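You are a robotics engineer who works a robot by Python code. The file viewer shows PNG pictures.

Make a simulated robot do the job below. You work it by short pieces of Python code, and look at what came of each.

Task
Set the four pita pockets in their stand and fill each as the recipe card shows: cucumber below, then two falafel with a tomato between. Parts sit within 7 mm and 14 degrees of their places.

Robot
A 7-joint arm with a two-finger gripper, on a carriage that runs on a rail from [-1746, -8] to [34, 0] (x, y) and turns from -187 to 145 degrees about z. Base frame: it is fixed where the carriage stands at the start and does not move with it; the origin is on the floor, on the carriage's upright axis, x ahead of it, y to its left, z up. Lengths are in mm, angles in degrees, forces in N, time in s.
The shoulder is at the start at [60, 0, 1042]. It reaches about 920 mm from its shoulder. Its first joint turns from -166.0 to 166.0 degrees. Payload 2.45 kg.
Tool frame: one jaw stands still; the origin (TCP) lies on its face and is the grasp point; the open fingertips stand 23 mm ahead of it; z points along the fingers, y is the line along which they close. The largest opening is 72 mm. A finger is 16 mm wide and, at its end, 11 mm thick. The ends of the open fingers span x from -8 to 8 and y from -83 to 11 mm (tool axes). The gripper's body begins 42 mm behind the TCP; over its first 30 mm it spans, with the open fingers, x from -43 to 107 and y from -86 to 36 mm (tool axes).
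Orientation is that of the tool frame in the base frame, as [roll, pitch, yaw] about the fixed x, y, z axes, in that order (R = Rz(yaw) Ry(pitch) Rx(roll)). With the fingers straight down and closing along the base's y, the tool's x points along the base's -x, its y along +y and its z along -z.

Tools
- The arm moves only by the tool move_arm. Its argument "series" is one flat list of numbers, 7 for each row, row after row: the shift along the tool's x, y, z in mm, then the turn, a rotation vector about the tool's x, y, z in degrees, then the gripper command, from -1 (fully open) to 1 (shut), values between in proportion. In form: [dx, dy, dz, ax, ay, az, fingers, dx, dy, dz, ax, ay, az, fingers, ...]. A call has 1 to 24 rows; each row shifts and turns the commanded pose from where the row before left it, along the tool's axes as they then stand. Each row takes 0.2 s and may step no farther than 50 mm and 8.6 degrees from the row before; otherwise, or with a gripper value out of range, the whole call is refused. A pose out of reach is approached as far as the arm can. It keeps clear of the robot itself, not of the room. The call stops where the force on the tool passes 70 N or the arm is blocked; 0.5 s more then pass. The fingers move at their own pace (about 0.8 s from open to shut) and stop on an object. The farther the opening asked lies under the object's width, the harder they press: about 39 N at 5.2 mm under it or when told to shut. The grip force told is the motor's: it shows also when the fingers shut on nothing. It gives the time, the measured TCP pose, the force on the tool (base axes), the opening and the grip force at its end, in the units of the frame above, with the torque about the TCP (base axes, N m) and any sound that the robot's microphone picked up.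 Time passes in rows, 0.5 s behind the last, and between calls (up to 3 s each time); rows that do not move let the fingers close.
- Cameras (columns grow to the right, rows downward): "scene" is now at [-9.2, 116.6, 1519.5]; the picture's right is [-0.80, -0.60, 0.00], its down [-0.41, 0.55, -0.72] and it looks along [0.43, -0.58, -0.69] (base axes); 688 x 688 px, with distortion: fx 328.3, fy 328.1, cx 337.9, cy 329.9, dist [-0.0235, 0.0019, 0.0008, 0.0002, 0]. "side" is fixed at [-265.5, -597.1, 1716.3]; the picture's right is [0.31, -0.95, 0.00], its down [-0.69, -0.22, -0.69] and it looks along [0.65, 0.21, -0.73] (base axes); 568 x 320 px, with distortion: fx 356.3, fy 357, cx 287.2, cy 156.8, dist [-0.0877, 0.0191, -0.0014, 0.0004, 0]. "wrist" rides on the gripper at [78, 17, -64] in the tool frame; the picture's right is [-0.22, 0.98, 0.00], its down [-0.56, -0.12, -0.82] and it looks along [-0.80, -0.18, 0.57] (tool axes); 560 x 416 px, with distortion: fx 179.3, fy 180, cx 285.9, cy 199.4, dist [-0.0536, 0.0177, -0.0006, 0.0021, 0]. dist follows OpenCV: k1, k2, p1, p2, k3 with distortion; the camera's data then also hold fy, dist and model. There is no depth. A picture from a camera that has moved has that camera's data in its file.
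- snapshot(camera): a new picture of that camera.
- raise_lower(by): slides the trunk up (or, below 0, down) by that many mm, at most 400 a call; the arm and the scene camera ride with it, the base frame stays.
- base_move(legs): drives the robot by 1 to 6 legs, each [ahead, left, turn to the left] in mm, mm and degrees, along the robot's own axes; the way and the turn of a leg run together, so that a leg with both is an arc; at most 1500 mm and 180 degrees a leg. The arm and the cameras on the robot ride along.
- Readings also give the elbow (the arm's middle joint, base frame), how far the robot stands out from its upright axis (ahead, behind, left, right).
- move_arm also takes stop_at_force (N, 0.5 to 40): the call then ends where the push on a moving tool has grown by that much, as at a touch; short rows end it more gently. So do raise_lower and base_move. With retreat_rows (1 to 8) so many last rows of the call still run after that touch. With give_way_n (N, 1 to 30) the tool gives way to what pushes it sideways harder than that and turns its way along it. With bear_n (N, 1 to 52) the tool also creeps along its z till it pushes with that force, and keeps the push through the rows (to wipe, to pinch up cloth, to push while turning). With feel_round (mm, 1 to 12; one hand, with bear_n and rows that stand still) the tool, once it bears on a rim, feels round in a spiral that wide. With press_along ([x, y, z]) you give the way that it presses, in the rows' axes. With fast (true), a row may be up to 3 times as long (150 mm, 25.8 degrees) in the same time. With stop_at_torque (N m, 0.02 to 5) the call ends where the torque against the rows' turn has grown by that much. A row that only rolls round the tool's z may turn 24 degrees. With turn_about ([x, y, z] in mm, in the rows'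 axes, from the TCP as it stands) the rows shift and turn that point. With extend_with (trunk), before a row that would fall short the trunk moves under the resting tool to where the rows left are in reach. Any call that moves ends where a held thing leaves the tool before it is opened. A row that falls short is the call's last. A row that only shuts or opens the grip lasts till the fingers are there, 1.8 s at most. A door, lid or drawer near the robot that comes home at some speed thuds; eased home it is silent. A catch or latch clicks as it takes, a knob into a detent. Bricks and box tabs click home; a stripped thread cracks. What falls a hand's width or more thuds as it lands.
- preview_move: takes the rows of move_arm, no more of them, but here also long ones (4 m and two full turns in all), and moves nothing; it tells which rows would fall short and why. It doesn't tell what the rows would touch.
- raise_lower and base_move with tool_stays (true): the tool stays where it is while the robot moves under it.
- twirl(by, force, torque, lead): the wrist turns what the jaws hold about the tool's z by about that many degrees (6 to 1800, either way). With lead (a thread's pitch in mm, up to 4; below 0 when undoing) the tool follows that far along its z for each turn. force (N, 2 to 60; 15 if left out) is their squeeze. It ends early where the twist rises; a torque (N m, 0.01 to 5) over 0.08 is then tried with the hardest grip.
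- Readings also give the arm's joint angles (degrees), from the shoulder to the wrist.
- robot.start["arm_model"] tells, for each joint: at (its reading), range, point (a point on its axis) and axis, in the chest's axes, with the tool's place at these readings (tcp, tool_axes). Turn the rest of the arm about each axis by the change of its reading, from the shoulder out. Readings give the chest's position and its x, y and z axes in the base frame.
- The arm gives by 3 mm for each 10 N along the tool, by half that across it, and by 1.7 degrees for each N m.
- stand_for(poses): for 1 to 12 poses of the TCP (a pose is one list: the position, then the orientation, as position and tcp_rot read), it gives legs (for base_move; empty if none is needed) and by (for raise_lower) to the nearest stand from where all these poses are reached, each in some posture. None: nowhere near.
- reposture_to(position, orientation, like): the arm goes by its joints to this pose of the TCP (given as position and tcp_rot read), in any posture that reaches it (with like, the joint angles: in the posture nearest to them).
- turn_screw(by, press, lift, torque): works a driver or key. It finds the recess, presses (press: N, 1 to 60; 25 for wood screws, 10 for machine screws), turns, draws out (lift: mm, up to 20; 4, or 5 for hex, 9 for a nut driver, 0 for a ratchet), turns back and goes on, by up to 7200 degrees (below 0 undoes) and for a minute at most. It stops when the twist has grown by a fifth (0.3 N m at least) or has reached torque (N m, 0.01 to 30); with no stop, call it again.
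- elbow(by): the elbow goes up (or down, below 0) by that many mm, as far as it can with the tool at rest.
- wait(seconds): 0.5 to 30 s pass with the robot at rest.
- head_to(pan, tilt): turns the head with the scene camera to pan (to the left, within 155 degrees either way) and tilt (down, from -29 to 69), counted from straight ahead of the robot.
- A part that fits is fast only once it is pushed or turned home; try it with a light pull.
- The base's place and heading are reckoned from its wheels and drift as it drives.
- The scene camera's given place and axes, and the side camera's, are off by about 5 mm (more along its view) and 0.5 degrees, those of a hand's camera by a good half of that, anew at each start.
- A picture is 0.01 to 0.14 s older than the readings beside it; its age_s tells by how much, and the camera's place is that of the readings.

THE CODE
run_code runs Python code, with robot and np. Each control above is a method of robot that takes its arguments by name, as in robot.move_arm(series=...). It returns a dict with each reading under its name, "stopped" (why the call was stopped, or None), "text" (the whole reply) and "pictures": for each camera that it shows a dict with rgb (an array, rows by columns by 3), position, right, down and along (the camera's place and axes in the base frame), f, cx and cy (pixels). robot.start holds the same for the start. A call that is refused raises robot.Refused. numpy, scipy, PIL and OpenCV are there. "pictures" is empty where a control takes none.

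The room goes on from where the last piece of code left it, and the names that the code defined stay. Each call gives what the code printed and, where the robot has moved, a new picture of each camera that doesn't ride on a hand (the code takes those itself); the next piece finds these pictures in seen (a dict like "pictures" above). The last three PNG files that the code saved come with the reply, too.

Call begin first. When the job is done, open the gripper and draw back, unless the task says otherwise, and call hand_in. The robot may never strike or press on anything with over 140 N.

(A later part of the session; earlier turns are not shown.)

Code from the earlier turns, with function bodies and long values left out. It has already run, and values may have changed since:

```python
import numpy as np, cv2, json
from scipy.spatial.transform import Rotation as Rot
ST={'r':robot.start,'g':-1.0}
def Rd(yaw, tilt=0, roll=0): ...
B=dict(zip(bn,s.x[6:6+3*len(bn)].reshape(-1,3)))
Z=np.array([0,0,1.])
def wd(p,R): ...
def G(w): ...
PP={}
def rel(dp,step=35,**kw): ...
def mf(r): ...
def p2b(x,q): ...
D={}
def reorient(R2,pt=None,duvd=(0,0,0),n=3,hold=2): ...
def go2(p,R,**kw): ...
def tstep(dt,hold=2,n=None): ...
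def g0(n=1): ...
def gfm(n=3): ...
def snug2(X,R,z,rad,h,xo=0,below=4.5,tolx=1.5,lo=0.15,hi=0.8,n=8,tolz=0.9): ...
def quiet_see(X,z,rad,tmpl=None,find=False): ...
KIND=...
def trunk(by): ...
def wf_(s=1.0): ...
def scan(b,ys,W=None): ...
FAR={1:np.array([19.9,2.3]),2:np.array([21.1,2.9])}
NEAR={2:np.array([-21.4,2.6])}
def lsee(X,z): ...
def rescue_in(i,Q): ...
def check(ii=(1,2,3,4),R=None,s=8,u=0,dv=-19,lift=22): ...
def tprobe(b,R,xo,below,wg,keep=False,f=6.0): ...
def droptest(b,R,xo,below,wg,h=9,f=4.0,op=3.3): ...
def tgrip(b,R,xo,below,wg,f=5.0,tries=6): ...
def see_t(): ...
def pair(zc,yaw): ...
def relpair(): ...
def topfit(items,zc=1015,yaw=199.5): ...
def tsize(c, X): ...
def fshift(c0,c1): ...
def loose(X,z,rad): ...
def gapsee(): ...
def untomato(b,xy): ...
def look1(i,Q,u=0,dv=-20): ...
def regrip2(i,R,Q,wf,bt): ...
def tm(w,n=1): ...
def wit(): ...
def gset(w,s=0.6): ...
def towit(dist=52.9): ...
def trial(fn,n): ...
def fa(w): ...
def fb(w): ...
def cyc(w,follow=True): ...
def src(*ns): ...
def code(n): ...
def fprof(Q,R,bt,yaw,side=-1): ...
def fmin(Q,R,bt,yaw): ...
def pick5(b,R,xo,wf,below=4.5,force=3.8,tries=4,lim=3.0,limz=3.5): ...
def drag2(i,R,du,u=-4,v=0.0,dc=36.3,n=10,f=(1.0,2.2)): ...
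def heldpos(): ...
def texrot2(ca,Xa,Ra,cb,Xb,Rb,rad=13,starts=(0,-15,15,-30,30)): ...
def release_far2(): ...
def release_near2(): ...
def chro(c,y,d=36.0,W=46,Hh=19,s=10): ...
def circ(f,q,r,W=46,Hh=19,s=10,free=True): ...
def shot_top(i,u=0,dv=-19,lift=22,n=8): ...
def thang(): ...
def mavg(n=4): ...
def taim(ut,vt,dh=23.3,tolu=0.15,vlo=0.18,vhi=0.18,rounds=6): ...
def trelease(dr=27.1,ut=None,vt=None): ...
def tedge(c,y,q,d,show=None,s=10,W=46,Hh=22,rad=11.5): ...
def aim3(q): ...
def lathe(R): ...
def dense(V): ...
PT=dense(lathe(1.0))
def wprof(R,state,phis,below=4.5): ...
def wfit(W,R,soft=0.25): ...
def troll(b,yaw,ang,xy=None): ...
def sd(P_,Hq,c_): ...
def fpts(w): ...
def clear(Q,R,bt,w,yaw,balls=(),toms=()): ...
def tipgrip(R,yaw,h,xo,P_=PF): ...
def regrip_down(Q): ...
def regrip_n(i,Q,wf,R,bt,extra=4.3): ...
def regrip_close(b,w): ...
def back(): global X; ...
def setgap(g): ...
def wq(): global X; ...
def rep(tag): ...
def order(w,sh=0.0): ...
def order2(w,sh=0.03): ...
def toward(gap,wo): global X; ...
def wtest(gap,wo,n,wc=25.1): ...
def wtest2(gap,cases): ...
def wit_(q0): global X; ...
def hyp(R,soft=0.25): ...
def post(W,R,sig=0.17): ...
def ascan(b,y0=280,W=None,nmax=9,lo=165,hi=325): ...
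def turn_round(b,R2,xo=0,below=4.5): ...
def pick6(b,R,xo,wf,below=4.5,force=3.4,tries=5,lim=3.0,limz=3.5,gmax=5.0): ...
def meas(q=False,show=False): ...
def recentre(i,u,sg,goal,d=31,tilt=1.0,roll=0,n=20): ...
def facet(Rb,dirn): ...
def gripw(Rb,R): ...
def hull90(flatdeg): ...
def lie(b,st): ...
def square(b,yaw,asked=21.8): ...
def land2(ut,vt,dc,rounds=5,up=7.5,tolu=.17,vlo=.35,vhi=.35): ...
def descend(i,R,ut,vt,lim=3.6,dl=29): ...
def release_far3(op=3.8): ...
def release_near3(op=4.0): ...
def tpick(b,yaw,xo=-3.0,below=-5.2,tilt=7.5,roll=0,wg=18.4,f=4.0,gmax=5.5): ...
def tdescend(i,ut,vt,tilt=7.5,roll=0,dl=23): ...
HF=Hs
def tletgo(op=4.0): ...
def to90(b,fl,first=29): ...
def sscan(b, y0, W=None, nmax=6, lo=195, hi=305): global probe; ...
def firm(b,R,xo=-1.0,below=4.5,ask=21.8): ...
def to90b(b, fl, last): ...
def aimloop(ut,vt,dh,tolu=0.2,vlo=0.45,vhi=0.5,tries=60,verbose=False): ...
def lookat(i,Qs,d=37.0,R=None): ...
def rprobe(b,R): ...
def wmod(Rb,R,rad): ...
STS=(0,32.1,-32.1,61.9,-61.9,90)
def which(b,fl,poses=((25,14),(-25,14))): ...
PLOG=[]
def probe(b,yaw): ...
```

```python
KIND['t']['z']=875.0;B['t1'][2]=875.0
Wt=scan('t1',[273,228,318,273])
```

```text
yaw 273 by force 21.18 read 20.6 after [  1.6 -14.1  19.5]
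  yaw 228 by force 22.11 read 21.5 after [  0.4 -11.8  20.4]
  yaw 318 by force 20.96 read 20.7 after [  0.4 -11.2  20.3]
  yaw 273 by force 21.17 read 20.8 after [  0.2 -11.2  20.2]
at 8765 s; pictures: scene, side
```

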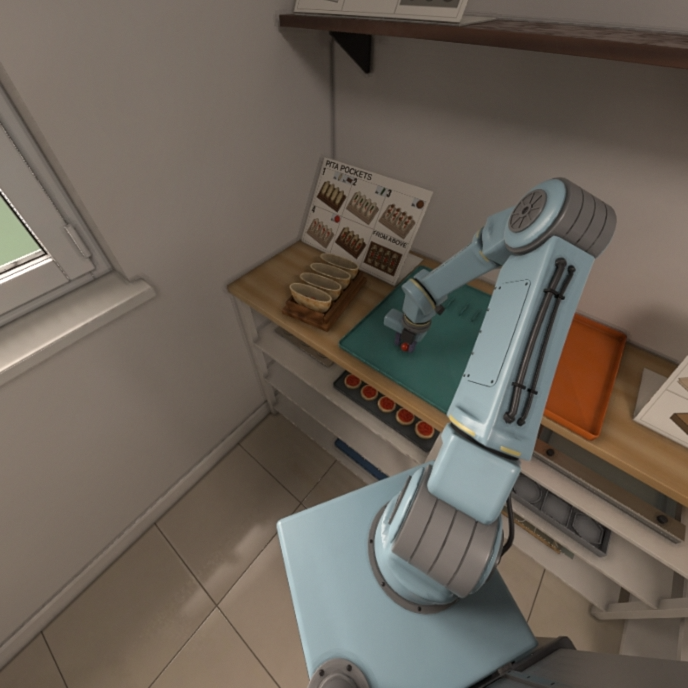

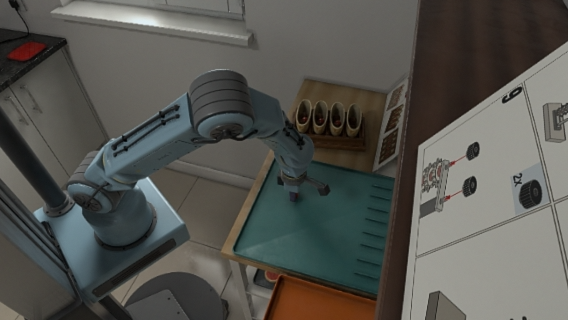

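```python
KIND['t']['z']=874.3;B['t1'][2]=874.3
Wt=scan('t1',[296,268,324]);print(B['t1'])
```

```text
yaw 296 by force 22.09 read 21.9 after [  0.9 -12.2  19.8]
  yaw 268 by force 20.84 read 20.4 after [  1.1 -11.   19.7]
  yaw 324 by force 21.26 read 21.2 after [  0.4 -11.6  19.9]
[ 338.78 -420.88  874.3 ]
at 8788 s; pictures: scene, side
```

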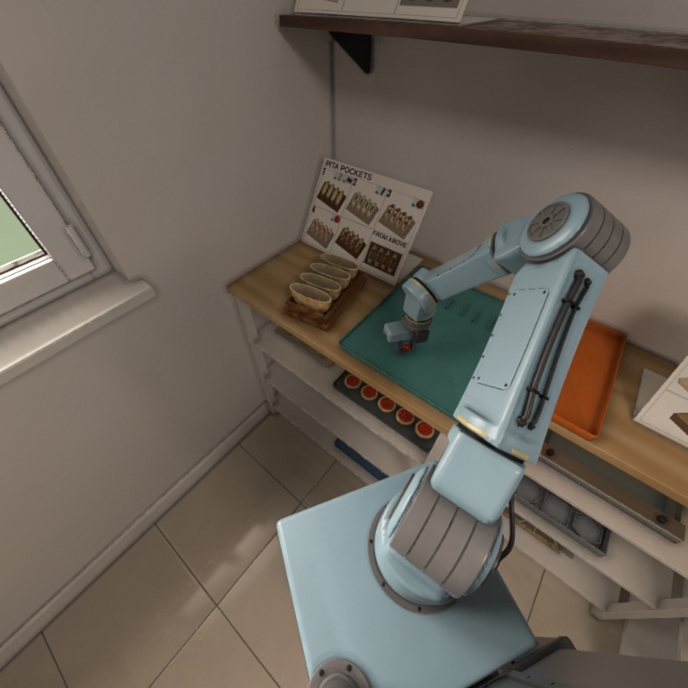

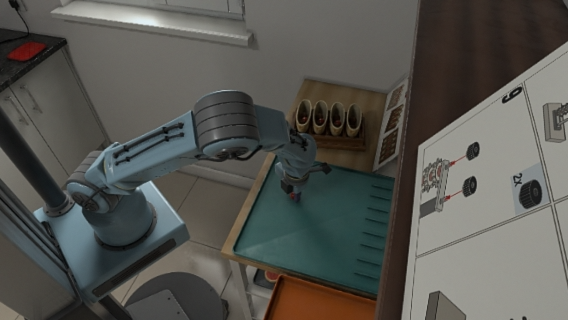

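```python
def lprobe(b,R,ask):
    K=KIND[b[0]];turn_round(b,R);c0=snug2(B[b],R,K['z'],K['rad'],K['h'],lo=0.0,hi=0.7)
    ST['g']=G(ask);g0(4);gf=gfm(4);wr=ST['r']['width'];ST['g']=G(K['wo']);g0(3);c2=quiet_see(c0['Y'],K['z'],K['rad']);B[b]=c2['Y'];print('  gf %.1f by force %.2f read %.1f'%(gf,ask+gf/7.5,wr),'moved',(c2['q']-c0['q']).round(1));return 0.5*(ask+gf/7.5+wr-0.2) if gf>0.8 else ask-0.3
KIND['t']['z']=874.8;B['t1'][2]=874.8;fl=268.5
poses=((-45,0),(-45,18),(45,18))
for st in STS: print(st,[round(float(wmod(Rot.from_euler('yz',[st,fl],degrees=True).as_matrix(),Rd(fl+dy,0,ro),11.5)),1) for dy,ro in poses])
print([lprobe('t1',Rd(fl+dy,0,ro),20.9) for dy,ro in poses])
```

```text
0 [20.5, 21.4, 21.4]
32.1 [21.8, 22.7, 21.3]
-32.1 [21.8, 21.3, 22.7]
61.9 [22.8, 22.4, 21.5]
-61.9 [22.8, 21.5, 22.4]
90 [22.1, 23.0, 23.0]
  gf 2.4 by force 21.22 read 21.3 moved [0.4 0.6 0. ]
  gf 9.5 by force 22.17 read 22.0 moved [ 0.4 -0.1 -0.1]
  gf 4.4 by force 21.49 read 21.6 moved [ 0.3 -0.1  0. ]
[np.float64(21.15833333333333), np.float64(21.98333333333333), np.float64(21.445)]
at 8821 s; pictures: scene, side
```

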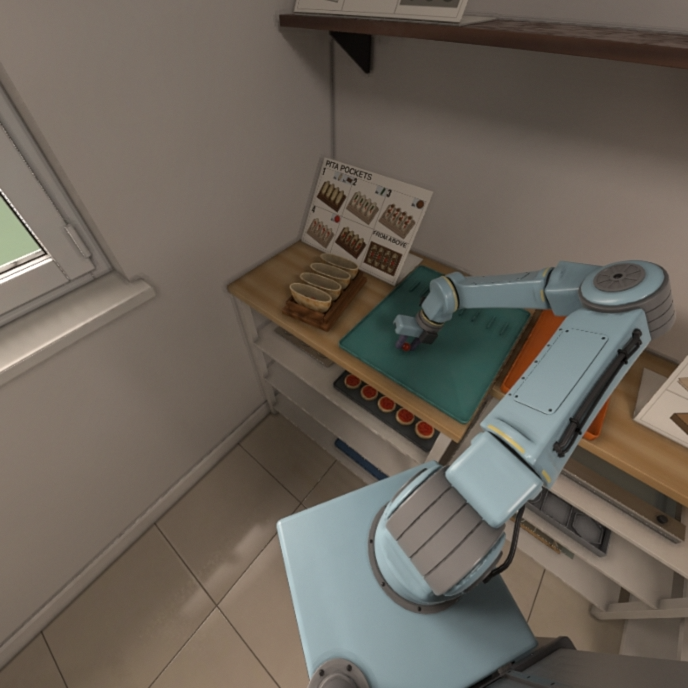

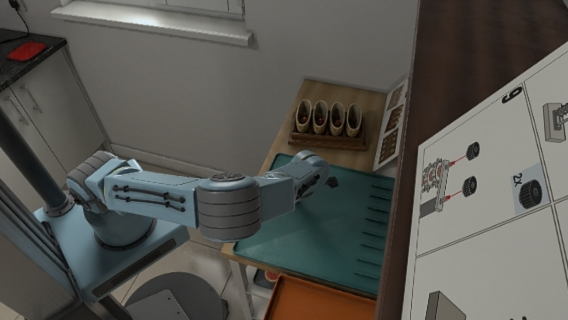

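```python
turn_round('t1',Rd(fl));r=robot.elbow(by=70);ST['r']=r;ST['P']=max(ST['P'],1.0);print(r['joint angles'],r['elbow'])
troll('t1',fl,-32)
KIND['t']['z']=875.0;B['t1'][2]=875.0
print([lprobe('t1',Rd(fl+dy),20.1) for dy in (-45,-90,0)])
```

```text
[43.3, 44.9, 21.2, 115.2, -43.3, 30.4, -122.2] [180.4, -325.1, 1353.1]
roll: gf 10.1 [  0.7 -10.3  20.7]
set [ 342.9 -423.2  874.8]
  gf 10.1 by force 21.45 read 21.0 moved [0.5 0.8 0.1]
  gf 3.2 by force 20.53 read 20.9 moved [0.3 1.2 0. ]
  gf 9.6 by force 21.38 read 21.0 moved [ 0.1 -0.1  0. ]
[np.float64(21.123333333333335), np.float64(20.615), np.float64(21.08833333333333)]
at 8866 s; pictures: scene, side
```

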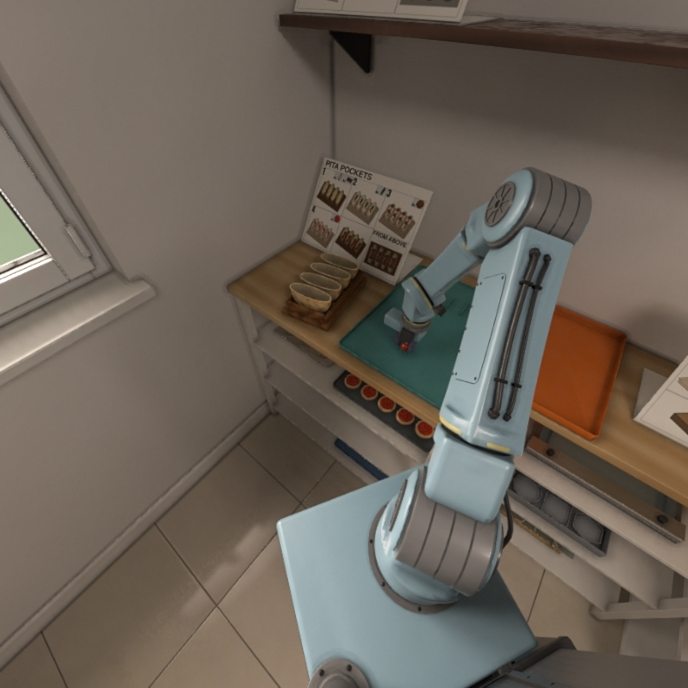

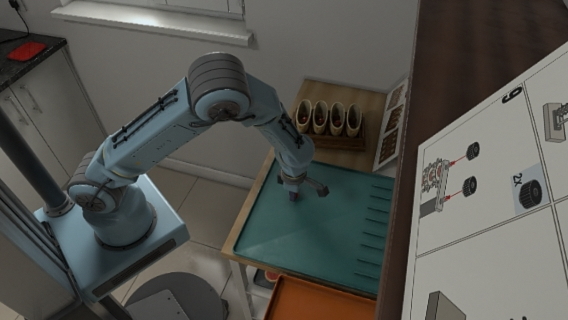

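```python
def tsq(b,yaw,ask=19.7):
    w=lprobe(b,Rd(yaw),ask);return w
a_=tsq('t1',262.5);b_=tsq('t1',274.5);print(a_,b_)
y0=268.5+np.clip((a_-b_)/0.29,-6,6);print(y0,tsq('t1',y0),tsq('t1',y0-45),tsq('t1',y0+45))
```

```text
gf 11.2 by force 21.19 read 21.2 moved [0.3 0.2 0. ]
  gf 14.6 by force 21.64 read 21.5 moved [ 0.1 -0.   0. ]
21.093333333333334 21.47
  gf 10.4 by force 21.09 read 21.5 moved [ 0.2 -0.1  0. ]
  gf 6.8 by force 20.61 read 21.0 moved [-0.9  1.3 -0. ]
  gf 13.9 by force 21.55 read 21.6 moved [-0.   0.2 -0. ]
267.2011494252874 21.195 20.706666666666663 21.475
at 8911 s; pictures: scene, side
```

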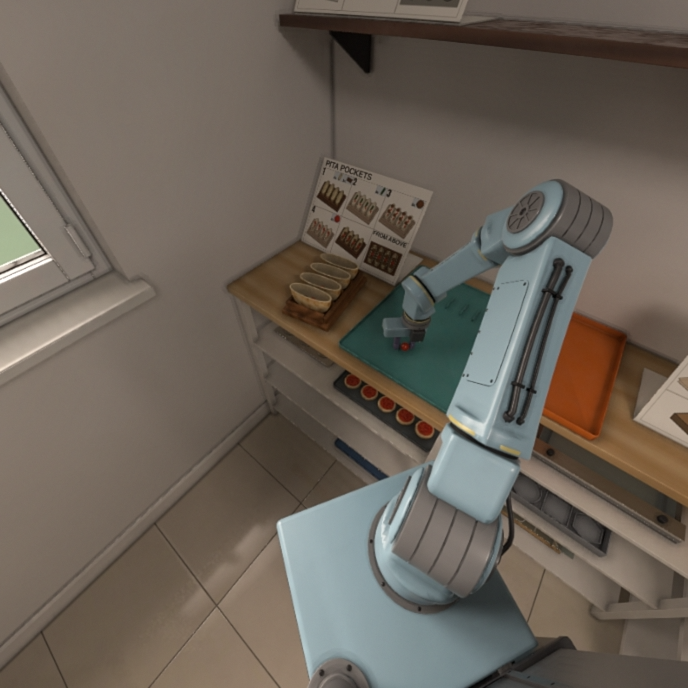

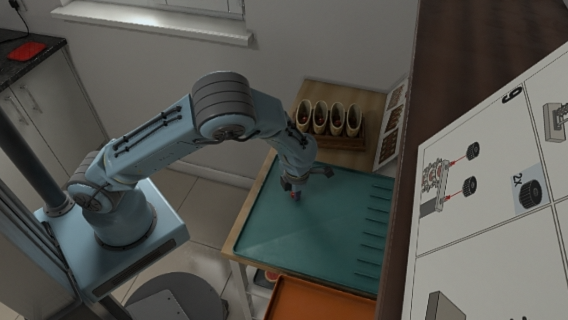

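```python
def sprobe(b,yaw,h,ask):
    K=KIND[b[0]];R=Rd(yaw);turn_round(b,R);c0=snug2(B[b],R,K['z'],K['rad'],h,lo=-0.2,hi=0.45,n=12)
    ST['g']=G(ask);g0(4);gf=gfm(3);wr=ST['r']['width'];c1=quiet_see(c0['Y'],K['z'],K['rad']);ST['g']=G(K['wo']);g0(3);c2=quiet_see(c0['Y'],K['z'],K['rad']);B[b]=c2['Y']
    print('  yaw %.1f gf %.1f by force %.2f read %.1f'%(yaw,gf,ask+gf/7.5,wr),'y before, held, after',c0['q'][1].round(1),c1['q'][1].round(1),c2['q'][1].round(1));return 0.5*(ask+gf/7.5+wr-0.1)
Wt={y_:sprobe('t1',y_,10.6,19.5) for y_ in (311,266,221)}
```

```text
yaw 311.0 gf 10.4 by force 20.89 read 20.8 y before, held, after -11.3 -10.7 -11.3
  yaw 266.0 gf 14.2 by force 21.39 read 21.2 y before, held, after -12.1 -11.2 -17.4
  yaw 221.0 gf 20.0 by force 22.16 read 21.9 y before, held, after -11.8 -10.9 -11.7
at 8948 s; pictures: scene, side
```

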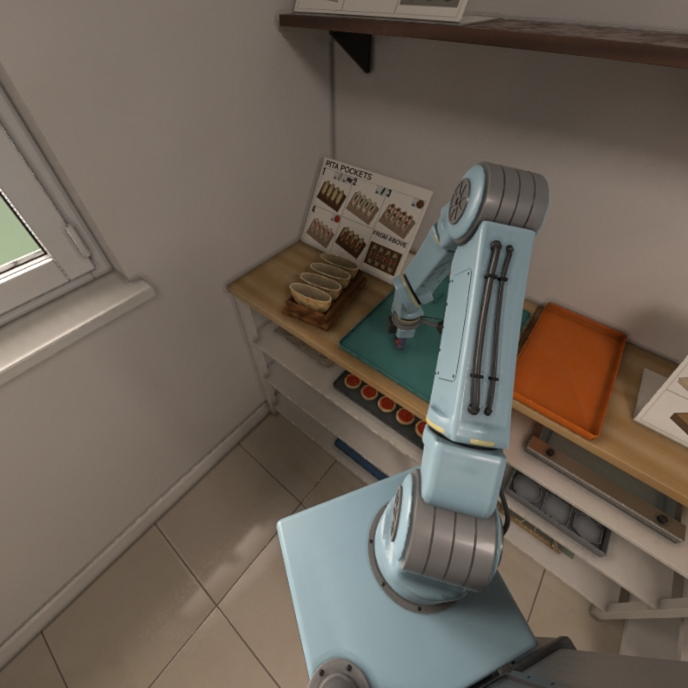

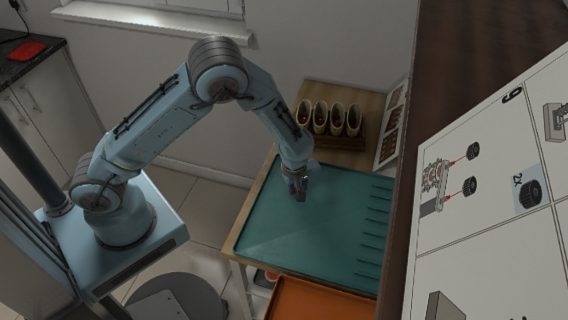

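```python
KIND['t']['z']=874.8;B['t1'][2]=874.8
def sprobe(b,yaw,h,ask):
    K=KIND[b[0]];R=Rd(yaw);turn_round(b,R);c0=snug2(B[b],R,K['z'],K['rad'],h,lo=-0.2,hi=0.55,n=5)
    ST['g']=G(ask);g0(4);gf=gfm(3);wr=ST['r']['width'];c1=quiet_see(c0['Y'],K['z'],K['rad']);ST['g']=G(K['wo']);g0(3);c2=quiet_see(c0['Y'],K['z'],K['rad']);B[b]=c2['Y']
    print('  yaw %.1f gf %.1f by force %.2f read %.1f'%(yaw,gf,ask+gf/7.5,wr),'y before, held, after',c0['q'][1].round(1),c1['q'][1].round(1),c2['q'][1].round(1));return 0.5*(ask+gf/7.5+wr-0.1)
w=sprobe('t1',176,11.3,19.7)
if w>20.85:
    wa=sprobe('t1',170,11.3,19.7);wb=sprobe('t1',182,11.3,19.7)
```

```text
yaw 176.0 gf 8.1 by force 20.78 read 20.5 y before, held, after -11.6 -10.6 -10.9
at 8957 s; pictures: scene, side
```

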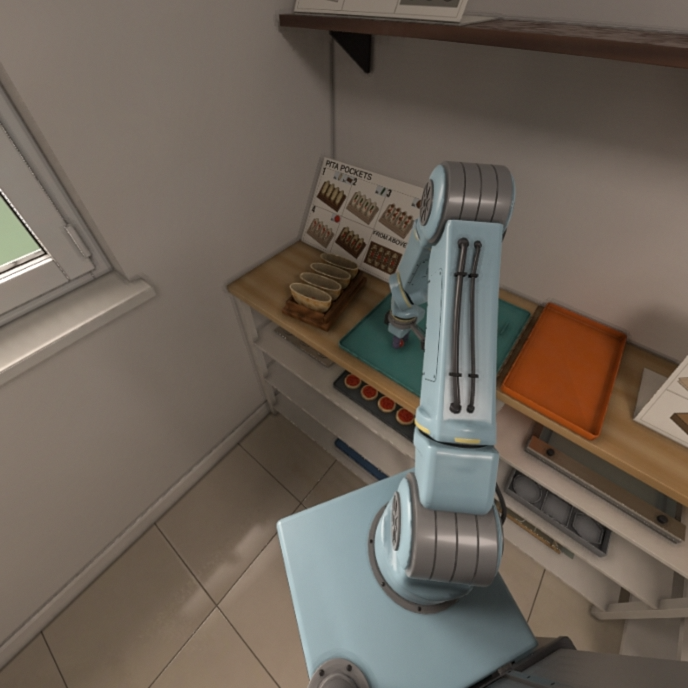

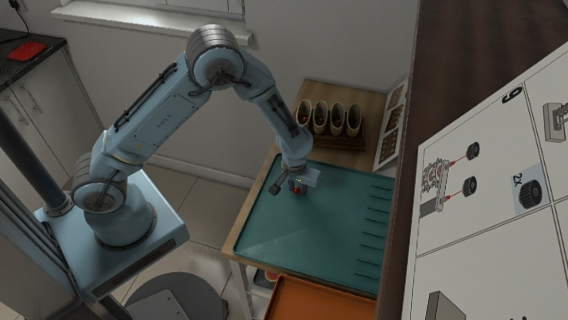

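```python
troll('t1',176,32)
KIND['t']['z']=875.0;B['t1'][2]=875.0
Wt={y_:sprobe('t1',y_,11.35,19.9) for y_ in (221,266)}
Hs=HF.copy();HF=hull90(0);ch=ST['r']['chest position'][2]+ST['r']['trunk travel left (down, up)'][1]
for tilt,roll,xo in ((7.5,0,-2.8),(10,0,-3.3),(10,2,-3.3),(12,0,-3.8),(12,1,-3.8),(13.5,0,-4)):
    R_=Rd(270+PP[4][3],tilt,roll);bt=np.array([xo,-9.27,29.85]);up=ST['r']['trunk travel left (down, up)'][1]
    print(tilt,roll,[round(wd(p2b(PP[4],[-1,-5.3,d_])-R_@bt-(up-k_)*Z,R_),1) for d_,k_ in ((-40,3),(-20,3),(23,3))],clear([-1,-5.35,28.2],R_,bt,22.1,PP[4][3],balls=[(*FAR[4],37.05),(*NEAR[4],37.05)]))
HF=Hs
```

```text
roll: gf 10.8 [ -0.4 -10.5  20.5]
set [ 363.4 -423.3  874.8]
  yaw 221.0 gf 6.7 by force 20.80 read 21.2 y before, held, after -11.9 -11.2 -11.4
  yaw 266.0 gf 12.5 by force 21.57 read 21.0 y before, held, after -11.6 -10.8 -11.6
7.5 0 [np.float64(750.8), np.float64(748.6), np.float64(745.7)] {'fixtip': 2.8, 'fixrim': 3.2, 'fixobj': 2.8, 'movtip': 2.7, 'movrim': 3.1, 'movobj': 2.8}
10 0 [np.float64(744.3), np.float64(742.1), np.float64(739.2)] {'fixtip': 2.7, 'fixrim': 3.7, 'fixobj': 2.6, 'movtip': 2.6, 'movrim': 3.5, 'movobj': 2.6}
10 2 [np.float64(739.4), np.float64(737.2), np.float64(734.3)] {'fixtip': 2.6, 'fixrim': 3.4, 'fixobj': 1.9, 'movtip': 2.8, 'movrim': 3.7, 'movobj': 3.2}
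12 0 [np.float64(739.2), np.float64(737.1), np.float64(734.2)] {'fixtip': 2.6, 'fixrim': 3.9, 'fixobj': 2.5, 'movtip': 2.4, 'movrim': 3.8, 'movobj': 2.5}
12 1 [np.float64(736.7), np.float64(734.6), np.float64(731.7)] {'fixtip': 2.5, 'fixrim': 3.8, 'fixobj': 2.2, 'movtip': 2.6, 'movrim': 3.9, 'movobj': 2.8}
13.5 0 [np.float64(735.3), np.float64(733.2), np.float64(730.4)] {'fixtip': 2.6, 'fixrim': 4.3, 'fixobj': 2.4, 'movtip': 2.5, 'movrim': 4.2, 'movobj': 2.4}
at 8989 s; pictures: scene, side
```

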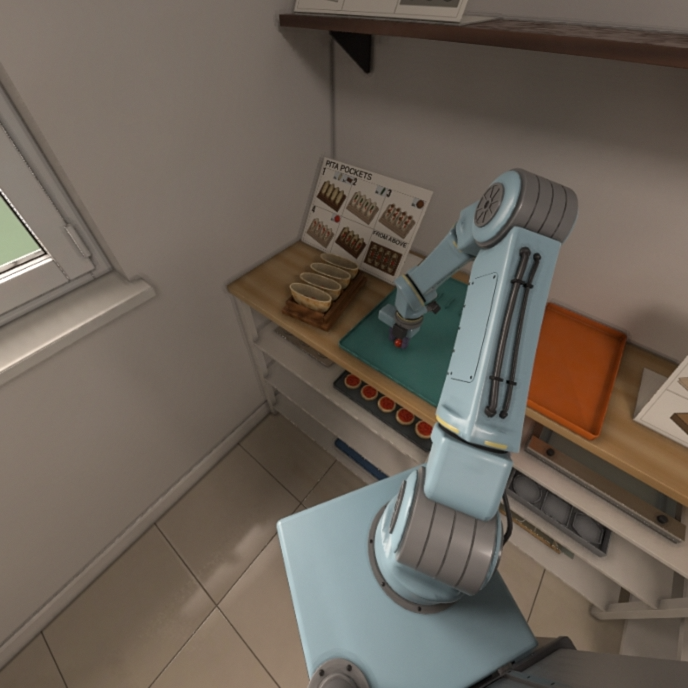

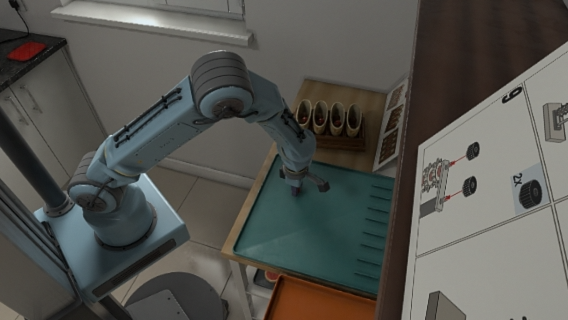

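```python
KIND['t']['z']=874.8;B['t1'][2]=874.8
troll('t1',176,32)
KIND['t']['z']=875.0;B['t1'][2]=875.0
Wt={y_:sprobe('t1',y_,11.35,19.9) for y_ in (221,266)}
```

```text
roll: gf 10.9 [  0.  -10.5  20.6]
set [ 367.  -424.   874.8]
  yaw 221.0 gf 11.0 by force 21.37 read 21.3 y before, held, after -11.5 -10.6 -11.1
  yaw 266.0 gf 11.0 by force 21.37 read 21.2 y before, held, after -11.8 -10.9 -11.7
at 9026 s; pictures: scene, side
```

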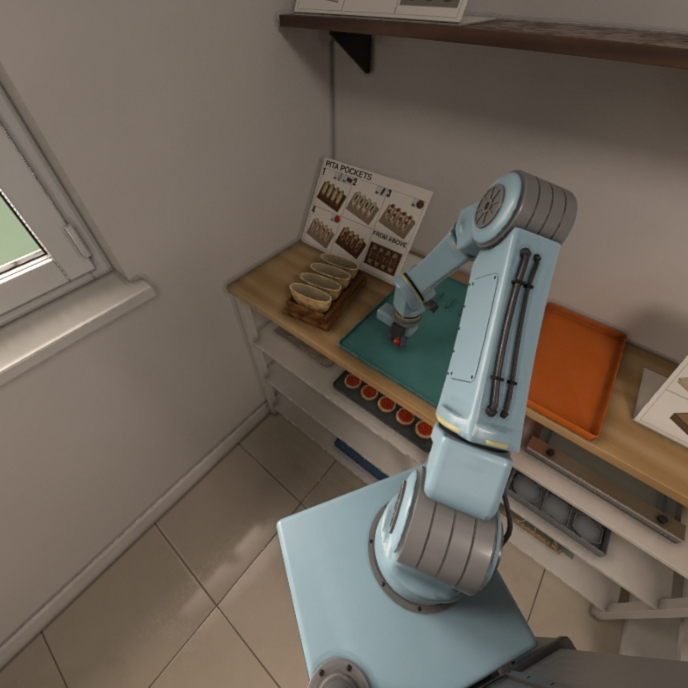

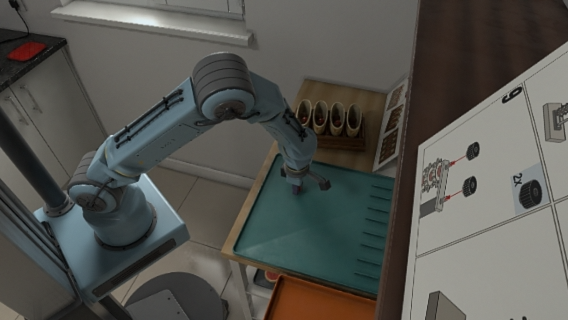

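```python
wa=sprobe('t1',181,11.35,19.9);wb=sprobe('t1',171,11.35,19.9)
y0=176+np.clip((wb-wa)/0.29,-6,6);print(y0)
print(sprobe('t1',y0,11.35,19.9),sprobe('t1',y0+90,11.35,19.9))
```

```text
yaw 181.0 gf 6.6 by force 20.78 read 20.9 y before, held, after -11.2 -10.7 -10.9
  yaw 171.0 gf 13.1 by force 21.65 read 21.1 y before, held, after -11.5 -10.8 -11.2
177.83908045977014
  yaw 177.8 gf 6.1 by force 20.71 read 20.9 y before, held, after -11.7 -10.6 -10.9
  yaw 267.8 gf 12.8 by force 21.60 read 21.1 y before, held, after -11.8 -11.2 -11.6
20.756666666666664 21.30111111111111
at 9061 s; pictures: scene, side
```

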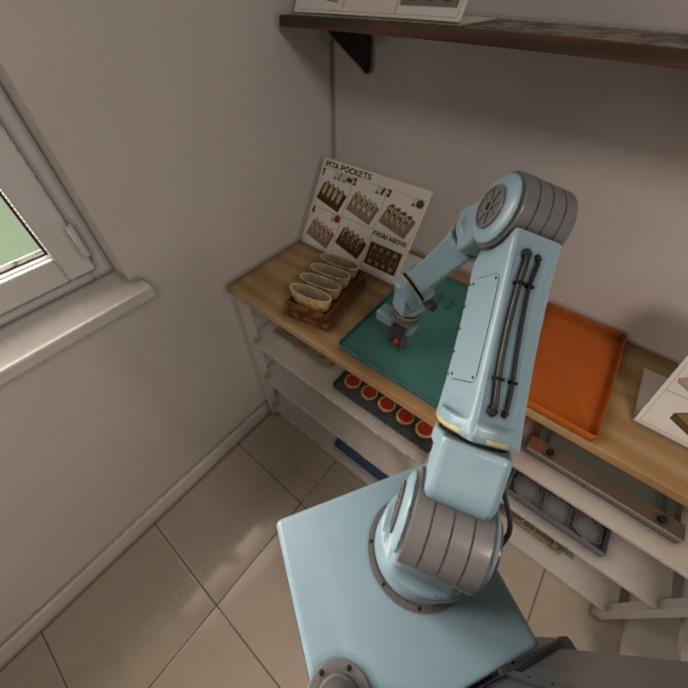

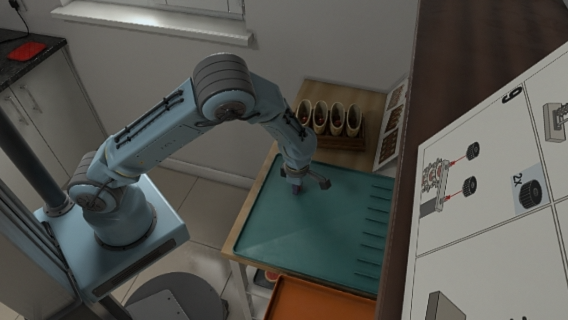

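```python
def rp2(b,R,ask,h):
    K=KIND[b[0]];turn_round(b,R,0,3.0);c0=snug2(B[b],R,K['z'],K['rad'],h,below=3.0,lo=-0.2,hi=0.5,n=5)
    ST['g']=G(ask);g0(4);gf=gfm(3);wr=ST['r']['width'];c1=quiet_see(c0['Y'],K['z'],K['rad']);ST['g']=G(K['wo']);g0(3);c2=quiet_see(c0['Y'],K['z'],K['rad']);B[b]=c2['Y']
    print('  gf %.1f by force %.2f read %.1f'%(gf,ask+gf/7.5,wr),'y before, held, after',c0['q'][1].round(1),c1['q'][1].round(1),c2['q'][1].round(1));return 0.5*(ask+gf/7.5+wr-0.1)
fl=178.7;poses=((90,13),(90,-13),(45,13),(45,-13))
for st in STS: print(st,[round(float(wmod(Rot.from_euler('yz',[st,fl],degrees=True).as_matrix(),Rd(fl+dy,0,ro),11.5)),1) for dy,ro in poses])
print(np.round([rp2('t1',Rd(fl+dy,0,ro),20.8,11.6) for dy,ro in poses],2))
```

```text
0 [21.3, 21.3, 21.3, 21.3]
32.1 [21.3, 22.1, 21.3, 22.3]
-32.1 [22.1, 21.3, 22.3, 21.3]
61.9 [22.1, 22.9, 21.8, 22.7]
-61.9 [22.9, 22.1, 22.7, 21.8]
90 [22.9, 22.9, 23.0, 23.0]
  gf 6.8 by force 21.71 read 22.0 y before, held, after -11.9 -11.3 -11.8
  gf 1.5 by force 21.00 read 21.3 y before, held, after -11.9 -10.6 -11.2
  gf 5.1 by force 21.48 read 22.0 y before, held, after -11.6 -11.0 -11.4
  gf 1.6 by force 21.01 read 21.1 y before, held, after -12.8 -11.0 -10.8
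[21.8  21.1  21.69 21.01]
at 9090 s; pictures: scene, side
```

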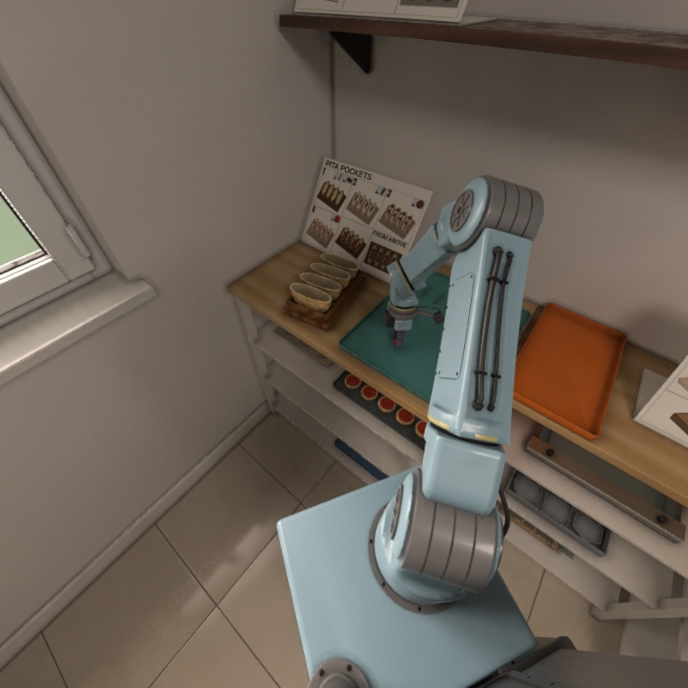

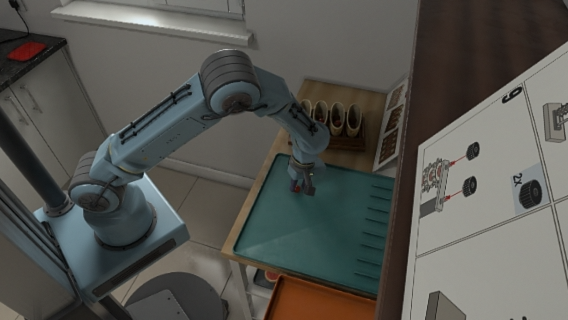

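```python
def troll(b,yaw,ang,xy=None):
    K=KIND[b[0]];Ra,Rb=(Rd(yaw,ang),Rd(yaw)) if ang>0 else (Rd(yaw),Rd(yaw,-ang))
    turn_round(b,Ra,0,3.5);c0=snug2(B[b],Ra,K['z'],K['rad'],K['flat']/2+0.9,below=3.5,lo=0.0,hi=0.8,n=6)
    ST['g']=G(K['flat']-1.1);g0(4);gf=gfm(3);c2=quiet_see(c0['Y'],K['z'],K['rad']);bt=c2['q'].copy();print('roll: gf %.1f'%gf,c0['q'].round(1),bt.round(1));assert gf>4
    X=c2['Y'].copy();rel(10*Z,step=5,q=True);D['x']=PP[1].copy();reorient(Rb,pt=bt,n=int(np.ceil(abs(ang)/4)),hold=1);ST['P']=max(ST['P'],0.5)
    if xy is not None:X[:2]=xy;go2(X+10*Z-Rb@bt,Rb)
    go2(X+3.5*Z-Rb@bt,Rb,step=4);wf_(0.5)
    for k in range(8):
        trunk(-1.0);wf_(0.5)
        if mf(ST['r'])[2]>0.5:break
    ca=quiet_see(X,K['z'],K['rad'],find=True);F=mf(ST['r'])
    ST['g']=G(K['flat']+4.5);g0(4);cb=quiet_see(ca['Y'],K['z'],K['rad'],find=True);tstep([0,1.5,0]);ST['g']=G(K['wo']);g0(3);c=quiet_see(cb['Y'],K['z'],K['rad']);B[b]=c['Y'];print('down',k,F,ca['q'].round(1),'opened',cb['q'].round(1),'set',(c['Y']-ca['Y']).round(1),gf)
troll('t1',fl,32)
KIND['t']['z']=875.0;B['t1'][2]=875.0
print(np.round([rp2('t1',Rd(fl+dy,0,ro),20.8,11.6) for dy,ro in poses[2:]],2))
```

```text
roll: gf 12.3 [ -0.6 -11.6  21. ] [ -0.6 -10.6  20.9]
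down 2 [-0.02, 0.04, 1.77] [ -1.3 -10.7  21.2] opened [ -3.1 -11.8  21.2] set [ 1.5 -0.6  0. ] 12.333333333333334
  gf 10.3 by force 22.17 read 21.8 y before, held, after -12.2 -11.5 -11.9
  gf 4.8 by force 21.44 read 21.8 y before, held, after -11.4 -11.0 -11.5
[21.93 21.57]
at 9124 s; pictures: scene, side
```

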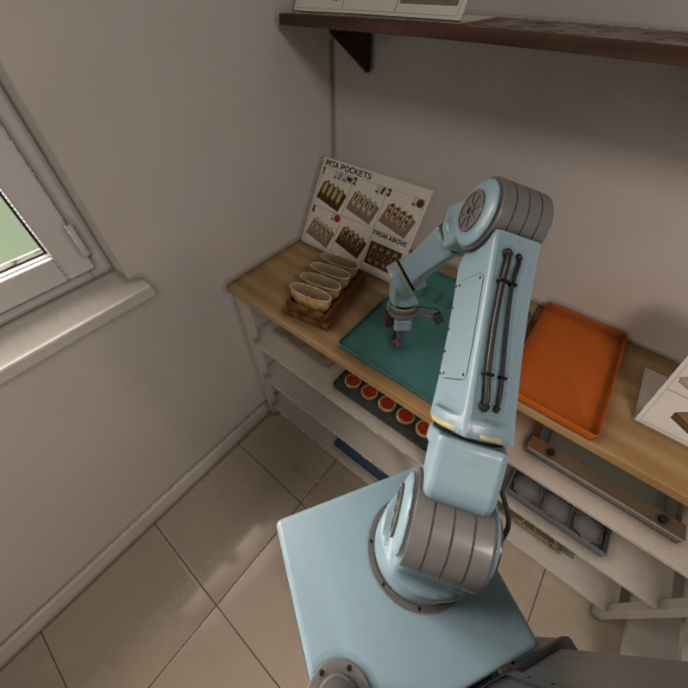

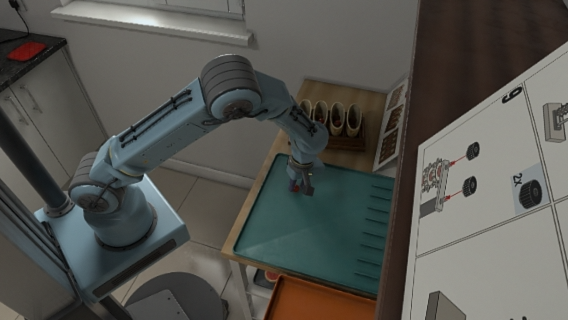

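```python
V1=lathe(1.0)
def table(rad):
    ph=np.arange(360);T_={}
    for ro in (0,13,-13):
        T_[ro]=np.array([[wmod(Rot.from_euler('y',st,degrees=True).as_matrix(),Rd(d_,0,ro),rad) for d_ in ph] for st in STS])
    return T_
TB={'t':table(11.5),'f':table(13.2)}
def pred(b,y,ro):
    T_=TB[b[0]][ro];w0=T_.min() if ro==0 else TB[b[0]][0].min();return w0+0.72*(T_[:,(int(round(y))-np.arange(180))%360]-w0)
def post2(b,obs,sig=0.2):
    L=np.zeros((6,180))
    for y,ro,w in obs: L+=-2.5*np.log1p(((pred(b,y,ro)-w)/sig)**2/4)
    P_=np.exp(L-L.max())*np.array([0.25,1,1,1,1,1])[:,None];return P_/P_.sum()
def modes(P_,n=3):
    P_=P_.copy();P_[0,:45]=P_[0].reshape(4,45).sum(0);P_[0,45:]=0;o=[]
    for k in range(n):
        s,p=np.unravel_index(P_.argmax(),P_.shape);m=np.abs((np.arange(180)-p+90)%180-90)<=5;o.append((STS[s],int(p),round(float(P_[s,m].sum()),2)));P_[s,m]=0
    return o
def bscan(b,y0,obs,nmax=10,lo=185,hi=305,conf=0.93):
    y=y0;ask=20.35 if b[0]=='t' else 23.3;h=11.5 if b[0]=='t' else 13.0
    for k in range(nmax):
        P_=post2(b,obs)
        if len(obs)>=5 and modes(P_)[0][2]>conf:break
        best=None
        for ro in (0,13,-13):
            for c in range(lo,hi,2):
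                pr=pred(b,c,ro);m=(P_*pr).sum();v=np.sqrt((P_*(pr-m)**2).sum())*(1-0.0015*abs(c-y))*(0.6 if any(abs(c-o[0])<4 and o[1]==ro for o in obs) else 1)
                if best is None or v>best[0]:best=(v,c,ro,m)
        y,ro=best[1:3];print(y,ro,end='');a=max(ask,best[3]-1.1)
        w=rp2(b,Rd(y,0,ro),a,h);obs.append((y,ro,w))
    print(modes(post2(b,obs)));return obs
KIND['t']['z']=874.7
obs=bscan('t1',224,[(223.7,13,21.93),(223.7,-13,21.57)],nmax=9)
```

```text
223 0  gf 13.7 by force 22.36 read 21.9 y before, held, after -11.9 -11.2 -11.9
239 0  gf 9.9 by force 21.96 read 21.8 y before, held, after -12.0 -11.2 -11.9
241 13  gf 2.2 by force 20.98 read 21.5 y before, held, after -11.7 -10.5 -11.0
269 0  gf 2.6 by force 20.69 read 20.9 y before, held, after -12.0 -10.9 -11.0
273 0  gf 4.1 by force 20.89 read 21.0 y before, held, after -12.0 -11.0 -11.2
[(-61.9, 90, 0.97), (-61.9, 84, 0.02), (-61.9, 96, 0.01)]
at 9158 s; pictures: scene, side
```

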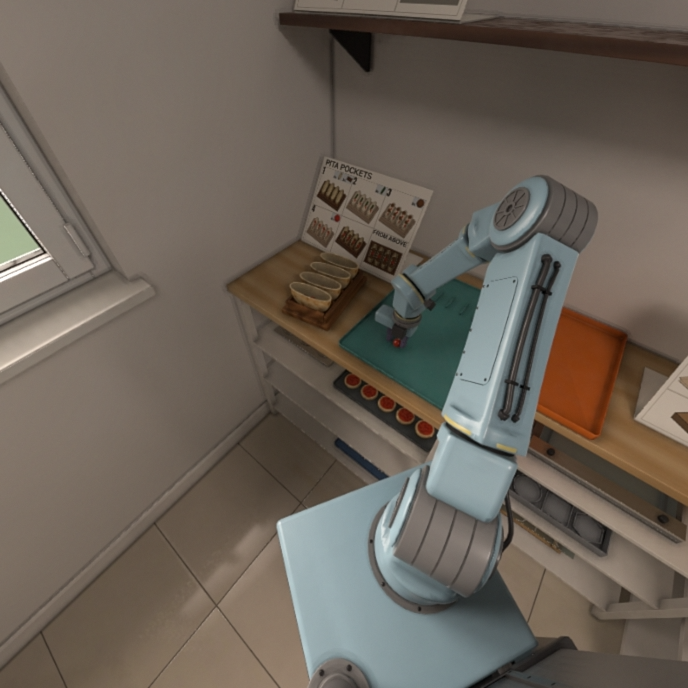

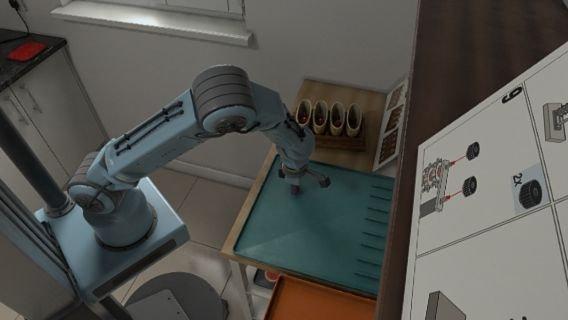

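```python
troll('t1',270,-30);troll('t1',270,-32)
KIND['t']['z']=875.0;B['t1'][2]=875.0
obs=[(y_,ro,rp2('t1',Rd(y_,0,ro),20.2,11.4)) for y_,ro in ((270,0),(225,0),(225,13),(225,-13))]
print(modes(post2('t1',obs)))
```

```text
roll: gf 6.2 [ -0.2 -11.3  20.9] [ -0.7 -10.7  20.9]
down 3 [0.0, 0.38, 1.04] [  0.2 -10.6  20.4] opened [  0.3 -10.9  20.5] set [ 0.2 -0.4  0. ] 6.2
roll: gf 10.7 [ -0.4 -11.3  20.8] [ -1.3 -10.7  20.8]
down 4 [-0.03, 0.24, 1.48] [ -0.1 -10.4  20.1] opened [  2.8 -13.5  21.9] set [ 2.9 -4.4  0. ] 10.733333333333334
  gf 4.8 by force 20.84 read 21.3 y before, held, after -12.0 -10.9 -11.3
  gf 10.4 by force 21.59 read 21.6 y before, held, after -11.6 -11.1 -11.5
  gf 10.1 by force 21.55 read 21.5 y before, held, after -11.8 -11.1 -12.0
  gf 4.8 by force 20.84 read 21.0 y before, held, after -11.5 -10.9 -11.1
[(32.1, 0, 0.39), (-32.1, 88, 0.27), (-32.1, 179, 0.08)]
at 9226 s; pictures: scene, side
```

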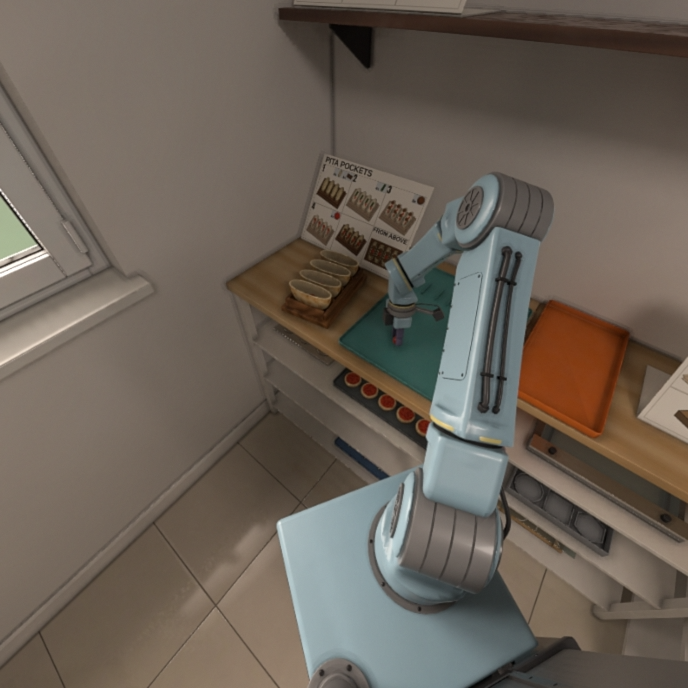

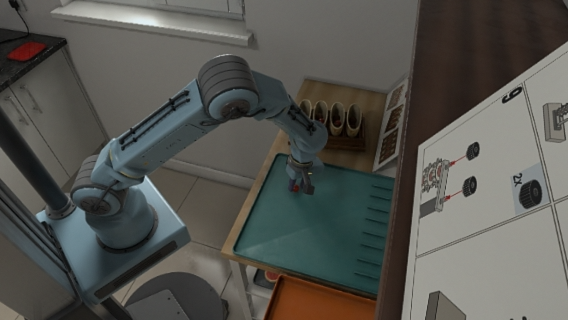

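```python
KIND['t']['z']=874.8;B['t1'][2]=874.8
obs=bscan('t1',225,obs,nmax=8,lo=175,hi=320,conf=0.95)
```

```text
217 0  gf 6.6 by force 21.40 read 22.0 y before, held, after -11.6 -11.2 -11.9
179 0  gf 5.4 by force 21.07 read 21.1 y before, held, after -11.6 -10.9 -11.2
231 0  gf 10.4 by force 21.74 read 21.6 y before, held, after -12.0 -11.4 -12.0
275 0  gf 9.7 by force 21.65 read 22.2 y before, held, after -11.9 -11.4 -11.8
315 0  gf 3.9 by force 20.87 read 20.7 y before, held, after -11.6 -11.0 -11.2
305 13  gf 4.8 by force 20.99 read 21.2 y before, held, after -12.6 -11.2 -11.5
[(-32.1, 134, 0.99), (-32.1, 85, 0.0), (32.1, 133, 0.0)]
at 9273 s; pictures: scene, side
```

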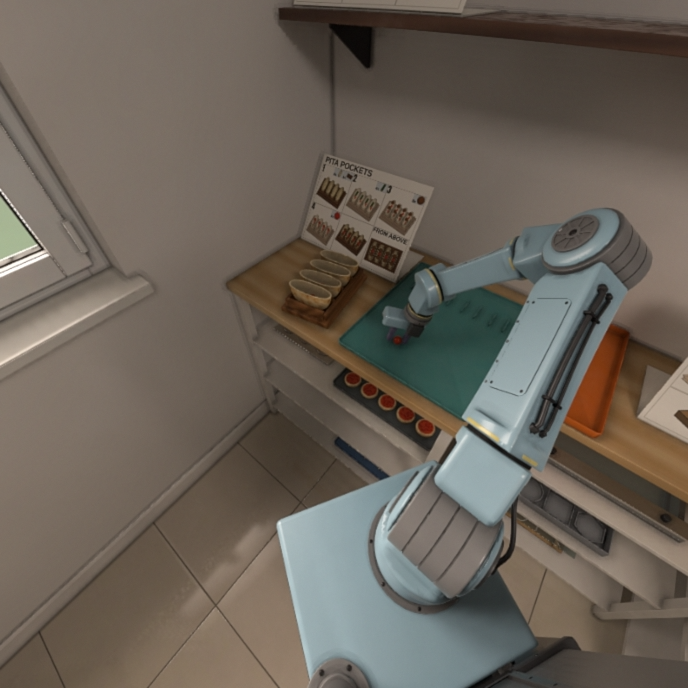

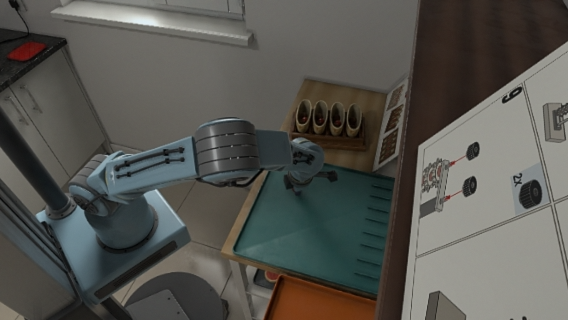

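```python
def troll(b,yaw,ang,xy=None,yaw2=None,light=False):
    K=KIND[b[0]];y2=yaw if yaw2 is None else yaw2;Ra,Rb=(Rd(yaw,ang),Rd(y2)) if ang>0 else (Rd(yaw),Rd(y2,-ang))
    turn_round(b,Ra,0,3.5);ask=K['flat']-(0.3 if light else 1.1)
    for k in range(4):
        c0=snug2(B[b],Ra,K['z'],K['rad'],K['flat']/2+0.9,below=3.5,lo=0.0,hi=0.8,n=6)
        ST['g']=G(ask);g0(4);gf=gfm(4);c2=quiet_see(c0['Y'],K['z'],K['rad']);bt=c2['q'].copy();B[b]=c2['Y'];print('roll: gf %.1f'%gf,ST['r']['width'],c0['q'].round(1),bt.round(1))
        if gf>1.5 and (gf<5 or not light):break
        ask+=0.6*(gf-3.2)/7.5;ST['g']=G(K['wo']);g0(3)
    X=c2['Y'].copy();rel(10*Z,step=5,q=True);D['x']=PP[1].copy();reorient(Rb,pt=bt,n=int(np.ceil(np.degrees(Rot.from_matrix(Rb@Ra.T).magnitude())/4)),hold=1);ST['P']=max(ST['P'],0.5)
    if xy is not None:X[:2]=xy;go2(X+10*Z-Rb@bt,Rb)
    go2(X+3.5*Z-Rb@bt,Rb,step=4);wf_(0.5)
    for k in range(8):
        trunk(-1.0);wf_(0.6)
        if mf(ST['r'])[2]>0.45:break
    F=mf(ST['r'])[2]
    if light and F>0.8: trunk(1.0+0.25*(F-0.4));trunk(-1.0);wf_(0.6)
    ca=quiet_see(X,K['z'],K['rad'],find=True);F=mf(ST['r'])
    ST['g']=G(K['flat']+4.7);g0(4);cb=quiet_see(ca['Y'],K['z'],K['rad'],find=True);tstep([0,1.5,0]);ST['g']=G(K['wo']);g0(3);c=quiet_see(cb['Y'],K['z'],K['rad']);B[b]=c['Y'];print('down',k,F,ca['q'].round(1),'opened',cb['q'].round(1),'set',(c['Y']-ca['Y']).round(1))
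troll('t1',314.3,-32,yaw2=255,light=True)
KIND['t']['z']=875.0;B['t1'][2]=875.0
r=robot.elbow(by=40);ST['r']=r;ST['P']=max(ST['P'],1.0);print(r['joint angles'],r['trunk travel left (down, up)'])
```

```text
roll: gf 2.9 20.9 [ -0.1 -11.2  20.9] [ -0.6 -11.1  20.9]
down 4 [-0.18, -0.07, 0.51] [  0.4 -10.7  20.2] opened [  0. -11.  20.] set [0.3 0.5 0. ]
[19.0, 42.3, 8.4, 125.0, -106.8, 38.9, -36.2] [-558.0, 32.0]
at 9296 s; pictures: scene, side
```

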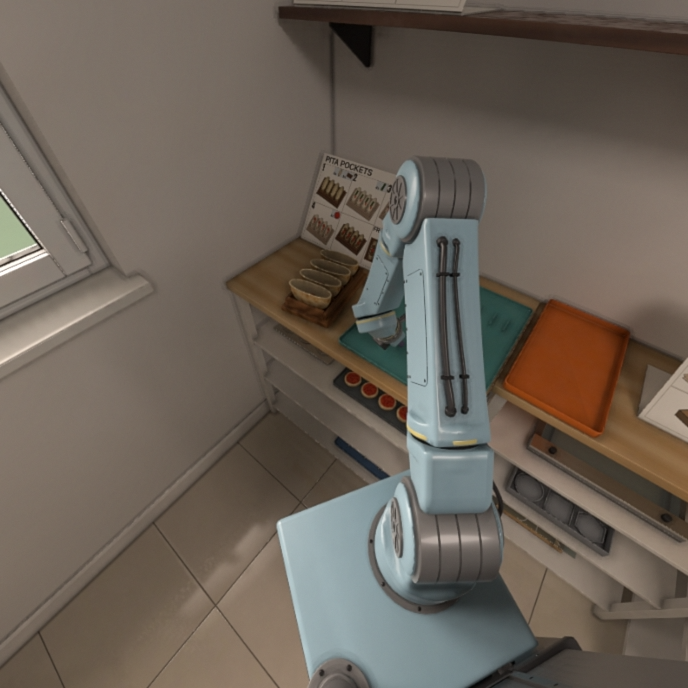

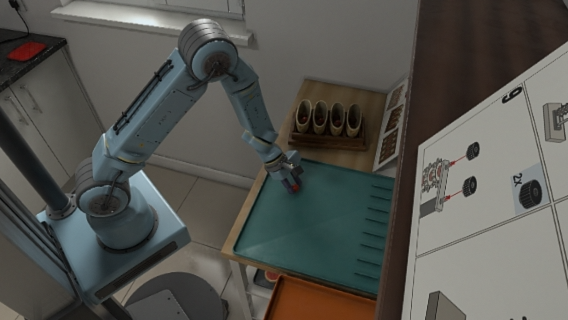

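```python
print(quiet_see(B['t1'],875.0,11.55)['q'].round(1))
obs=[(y_,0,rp2('t1',Rd(y_),20.3,11.35)) for y_ in (255,300)];print(obs,B['t1'],ST['r']['joint angles'])
```

```text
[ -0.  -12.4  19.7]
  gf 3.8 by force 20.81 read 21.0 y before, held, after -11.5 -10.7 -17.3
  gf 5.5 by force 21.04 read 21.4 y before, held, after -11.3 -10.7 -11.1
[(255, 0, np.float64(20.855555555555558)), (300, 0, np.float64(21.16888888888889))] [ 373.01 -419.64  875.  ] [52.8, 50.5, 41.1, 110.6, -64.4, 46.3, -141.5]
at 9313 s; pictures: scene, side
```

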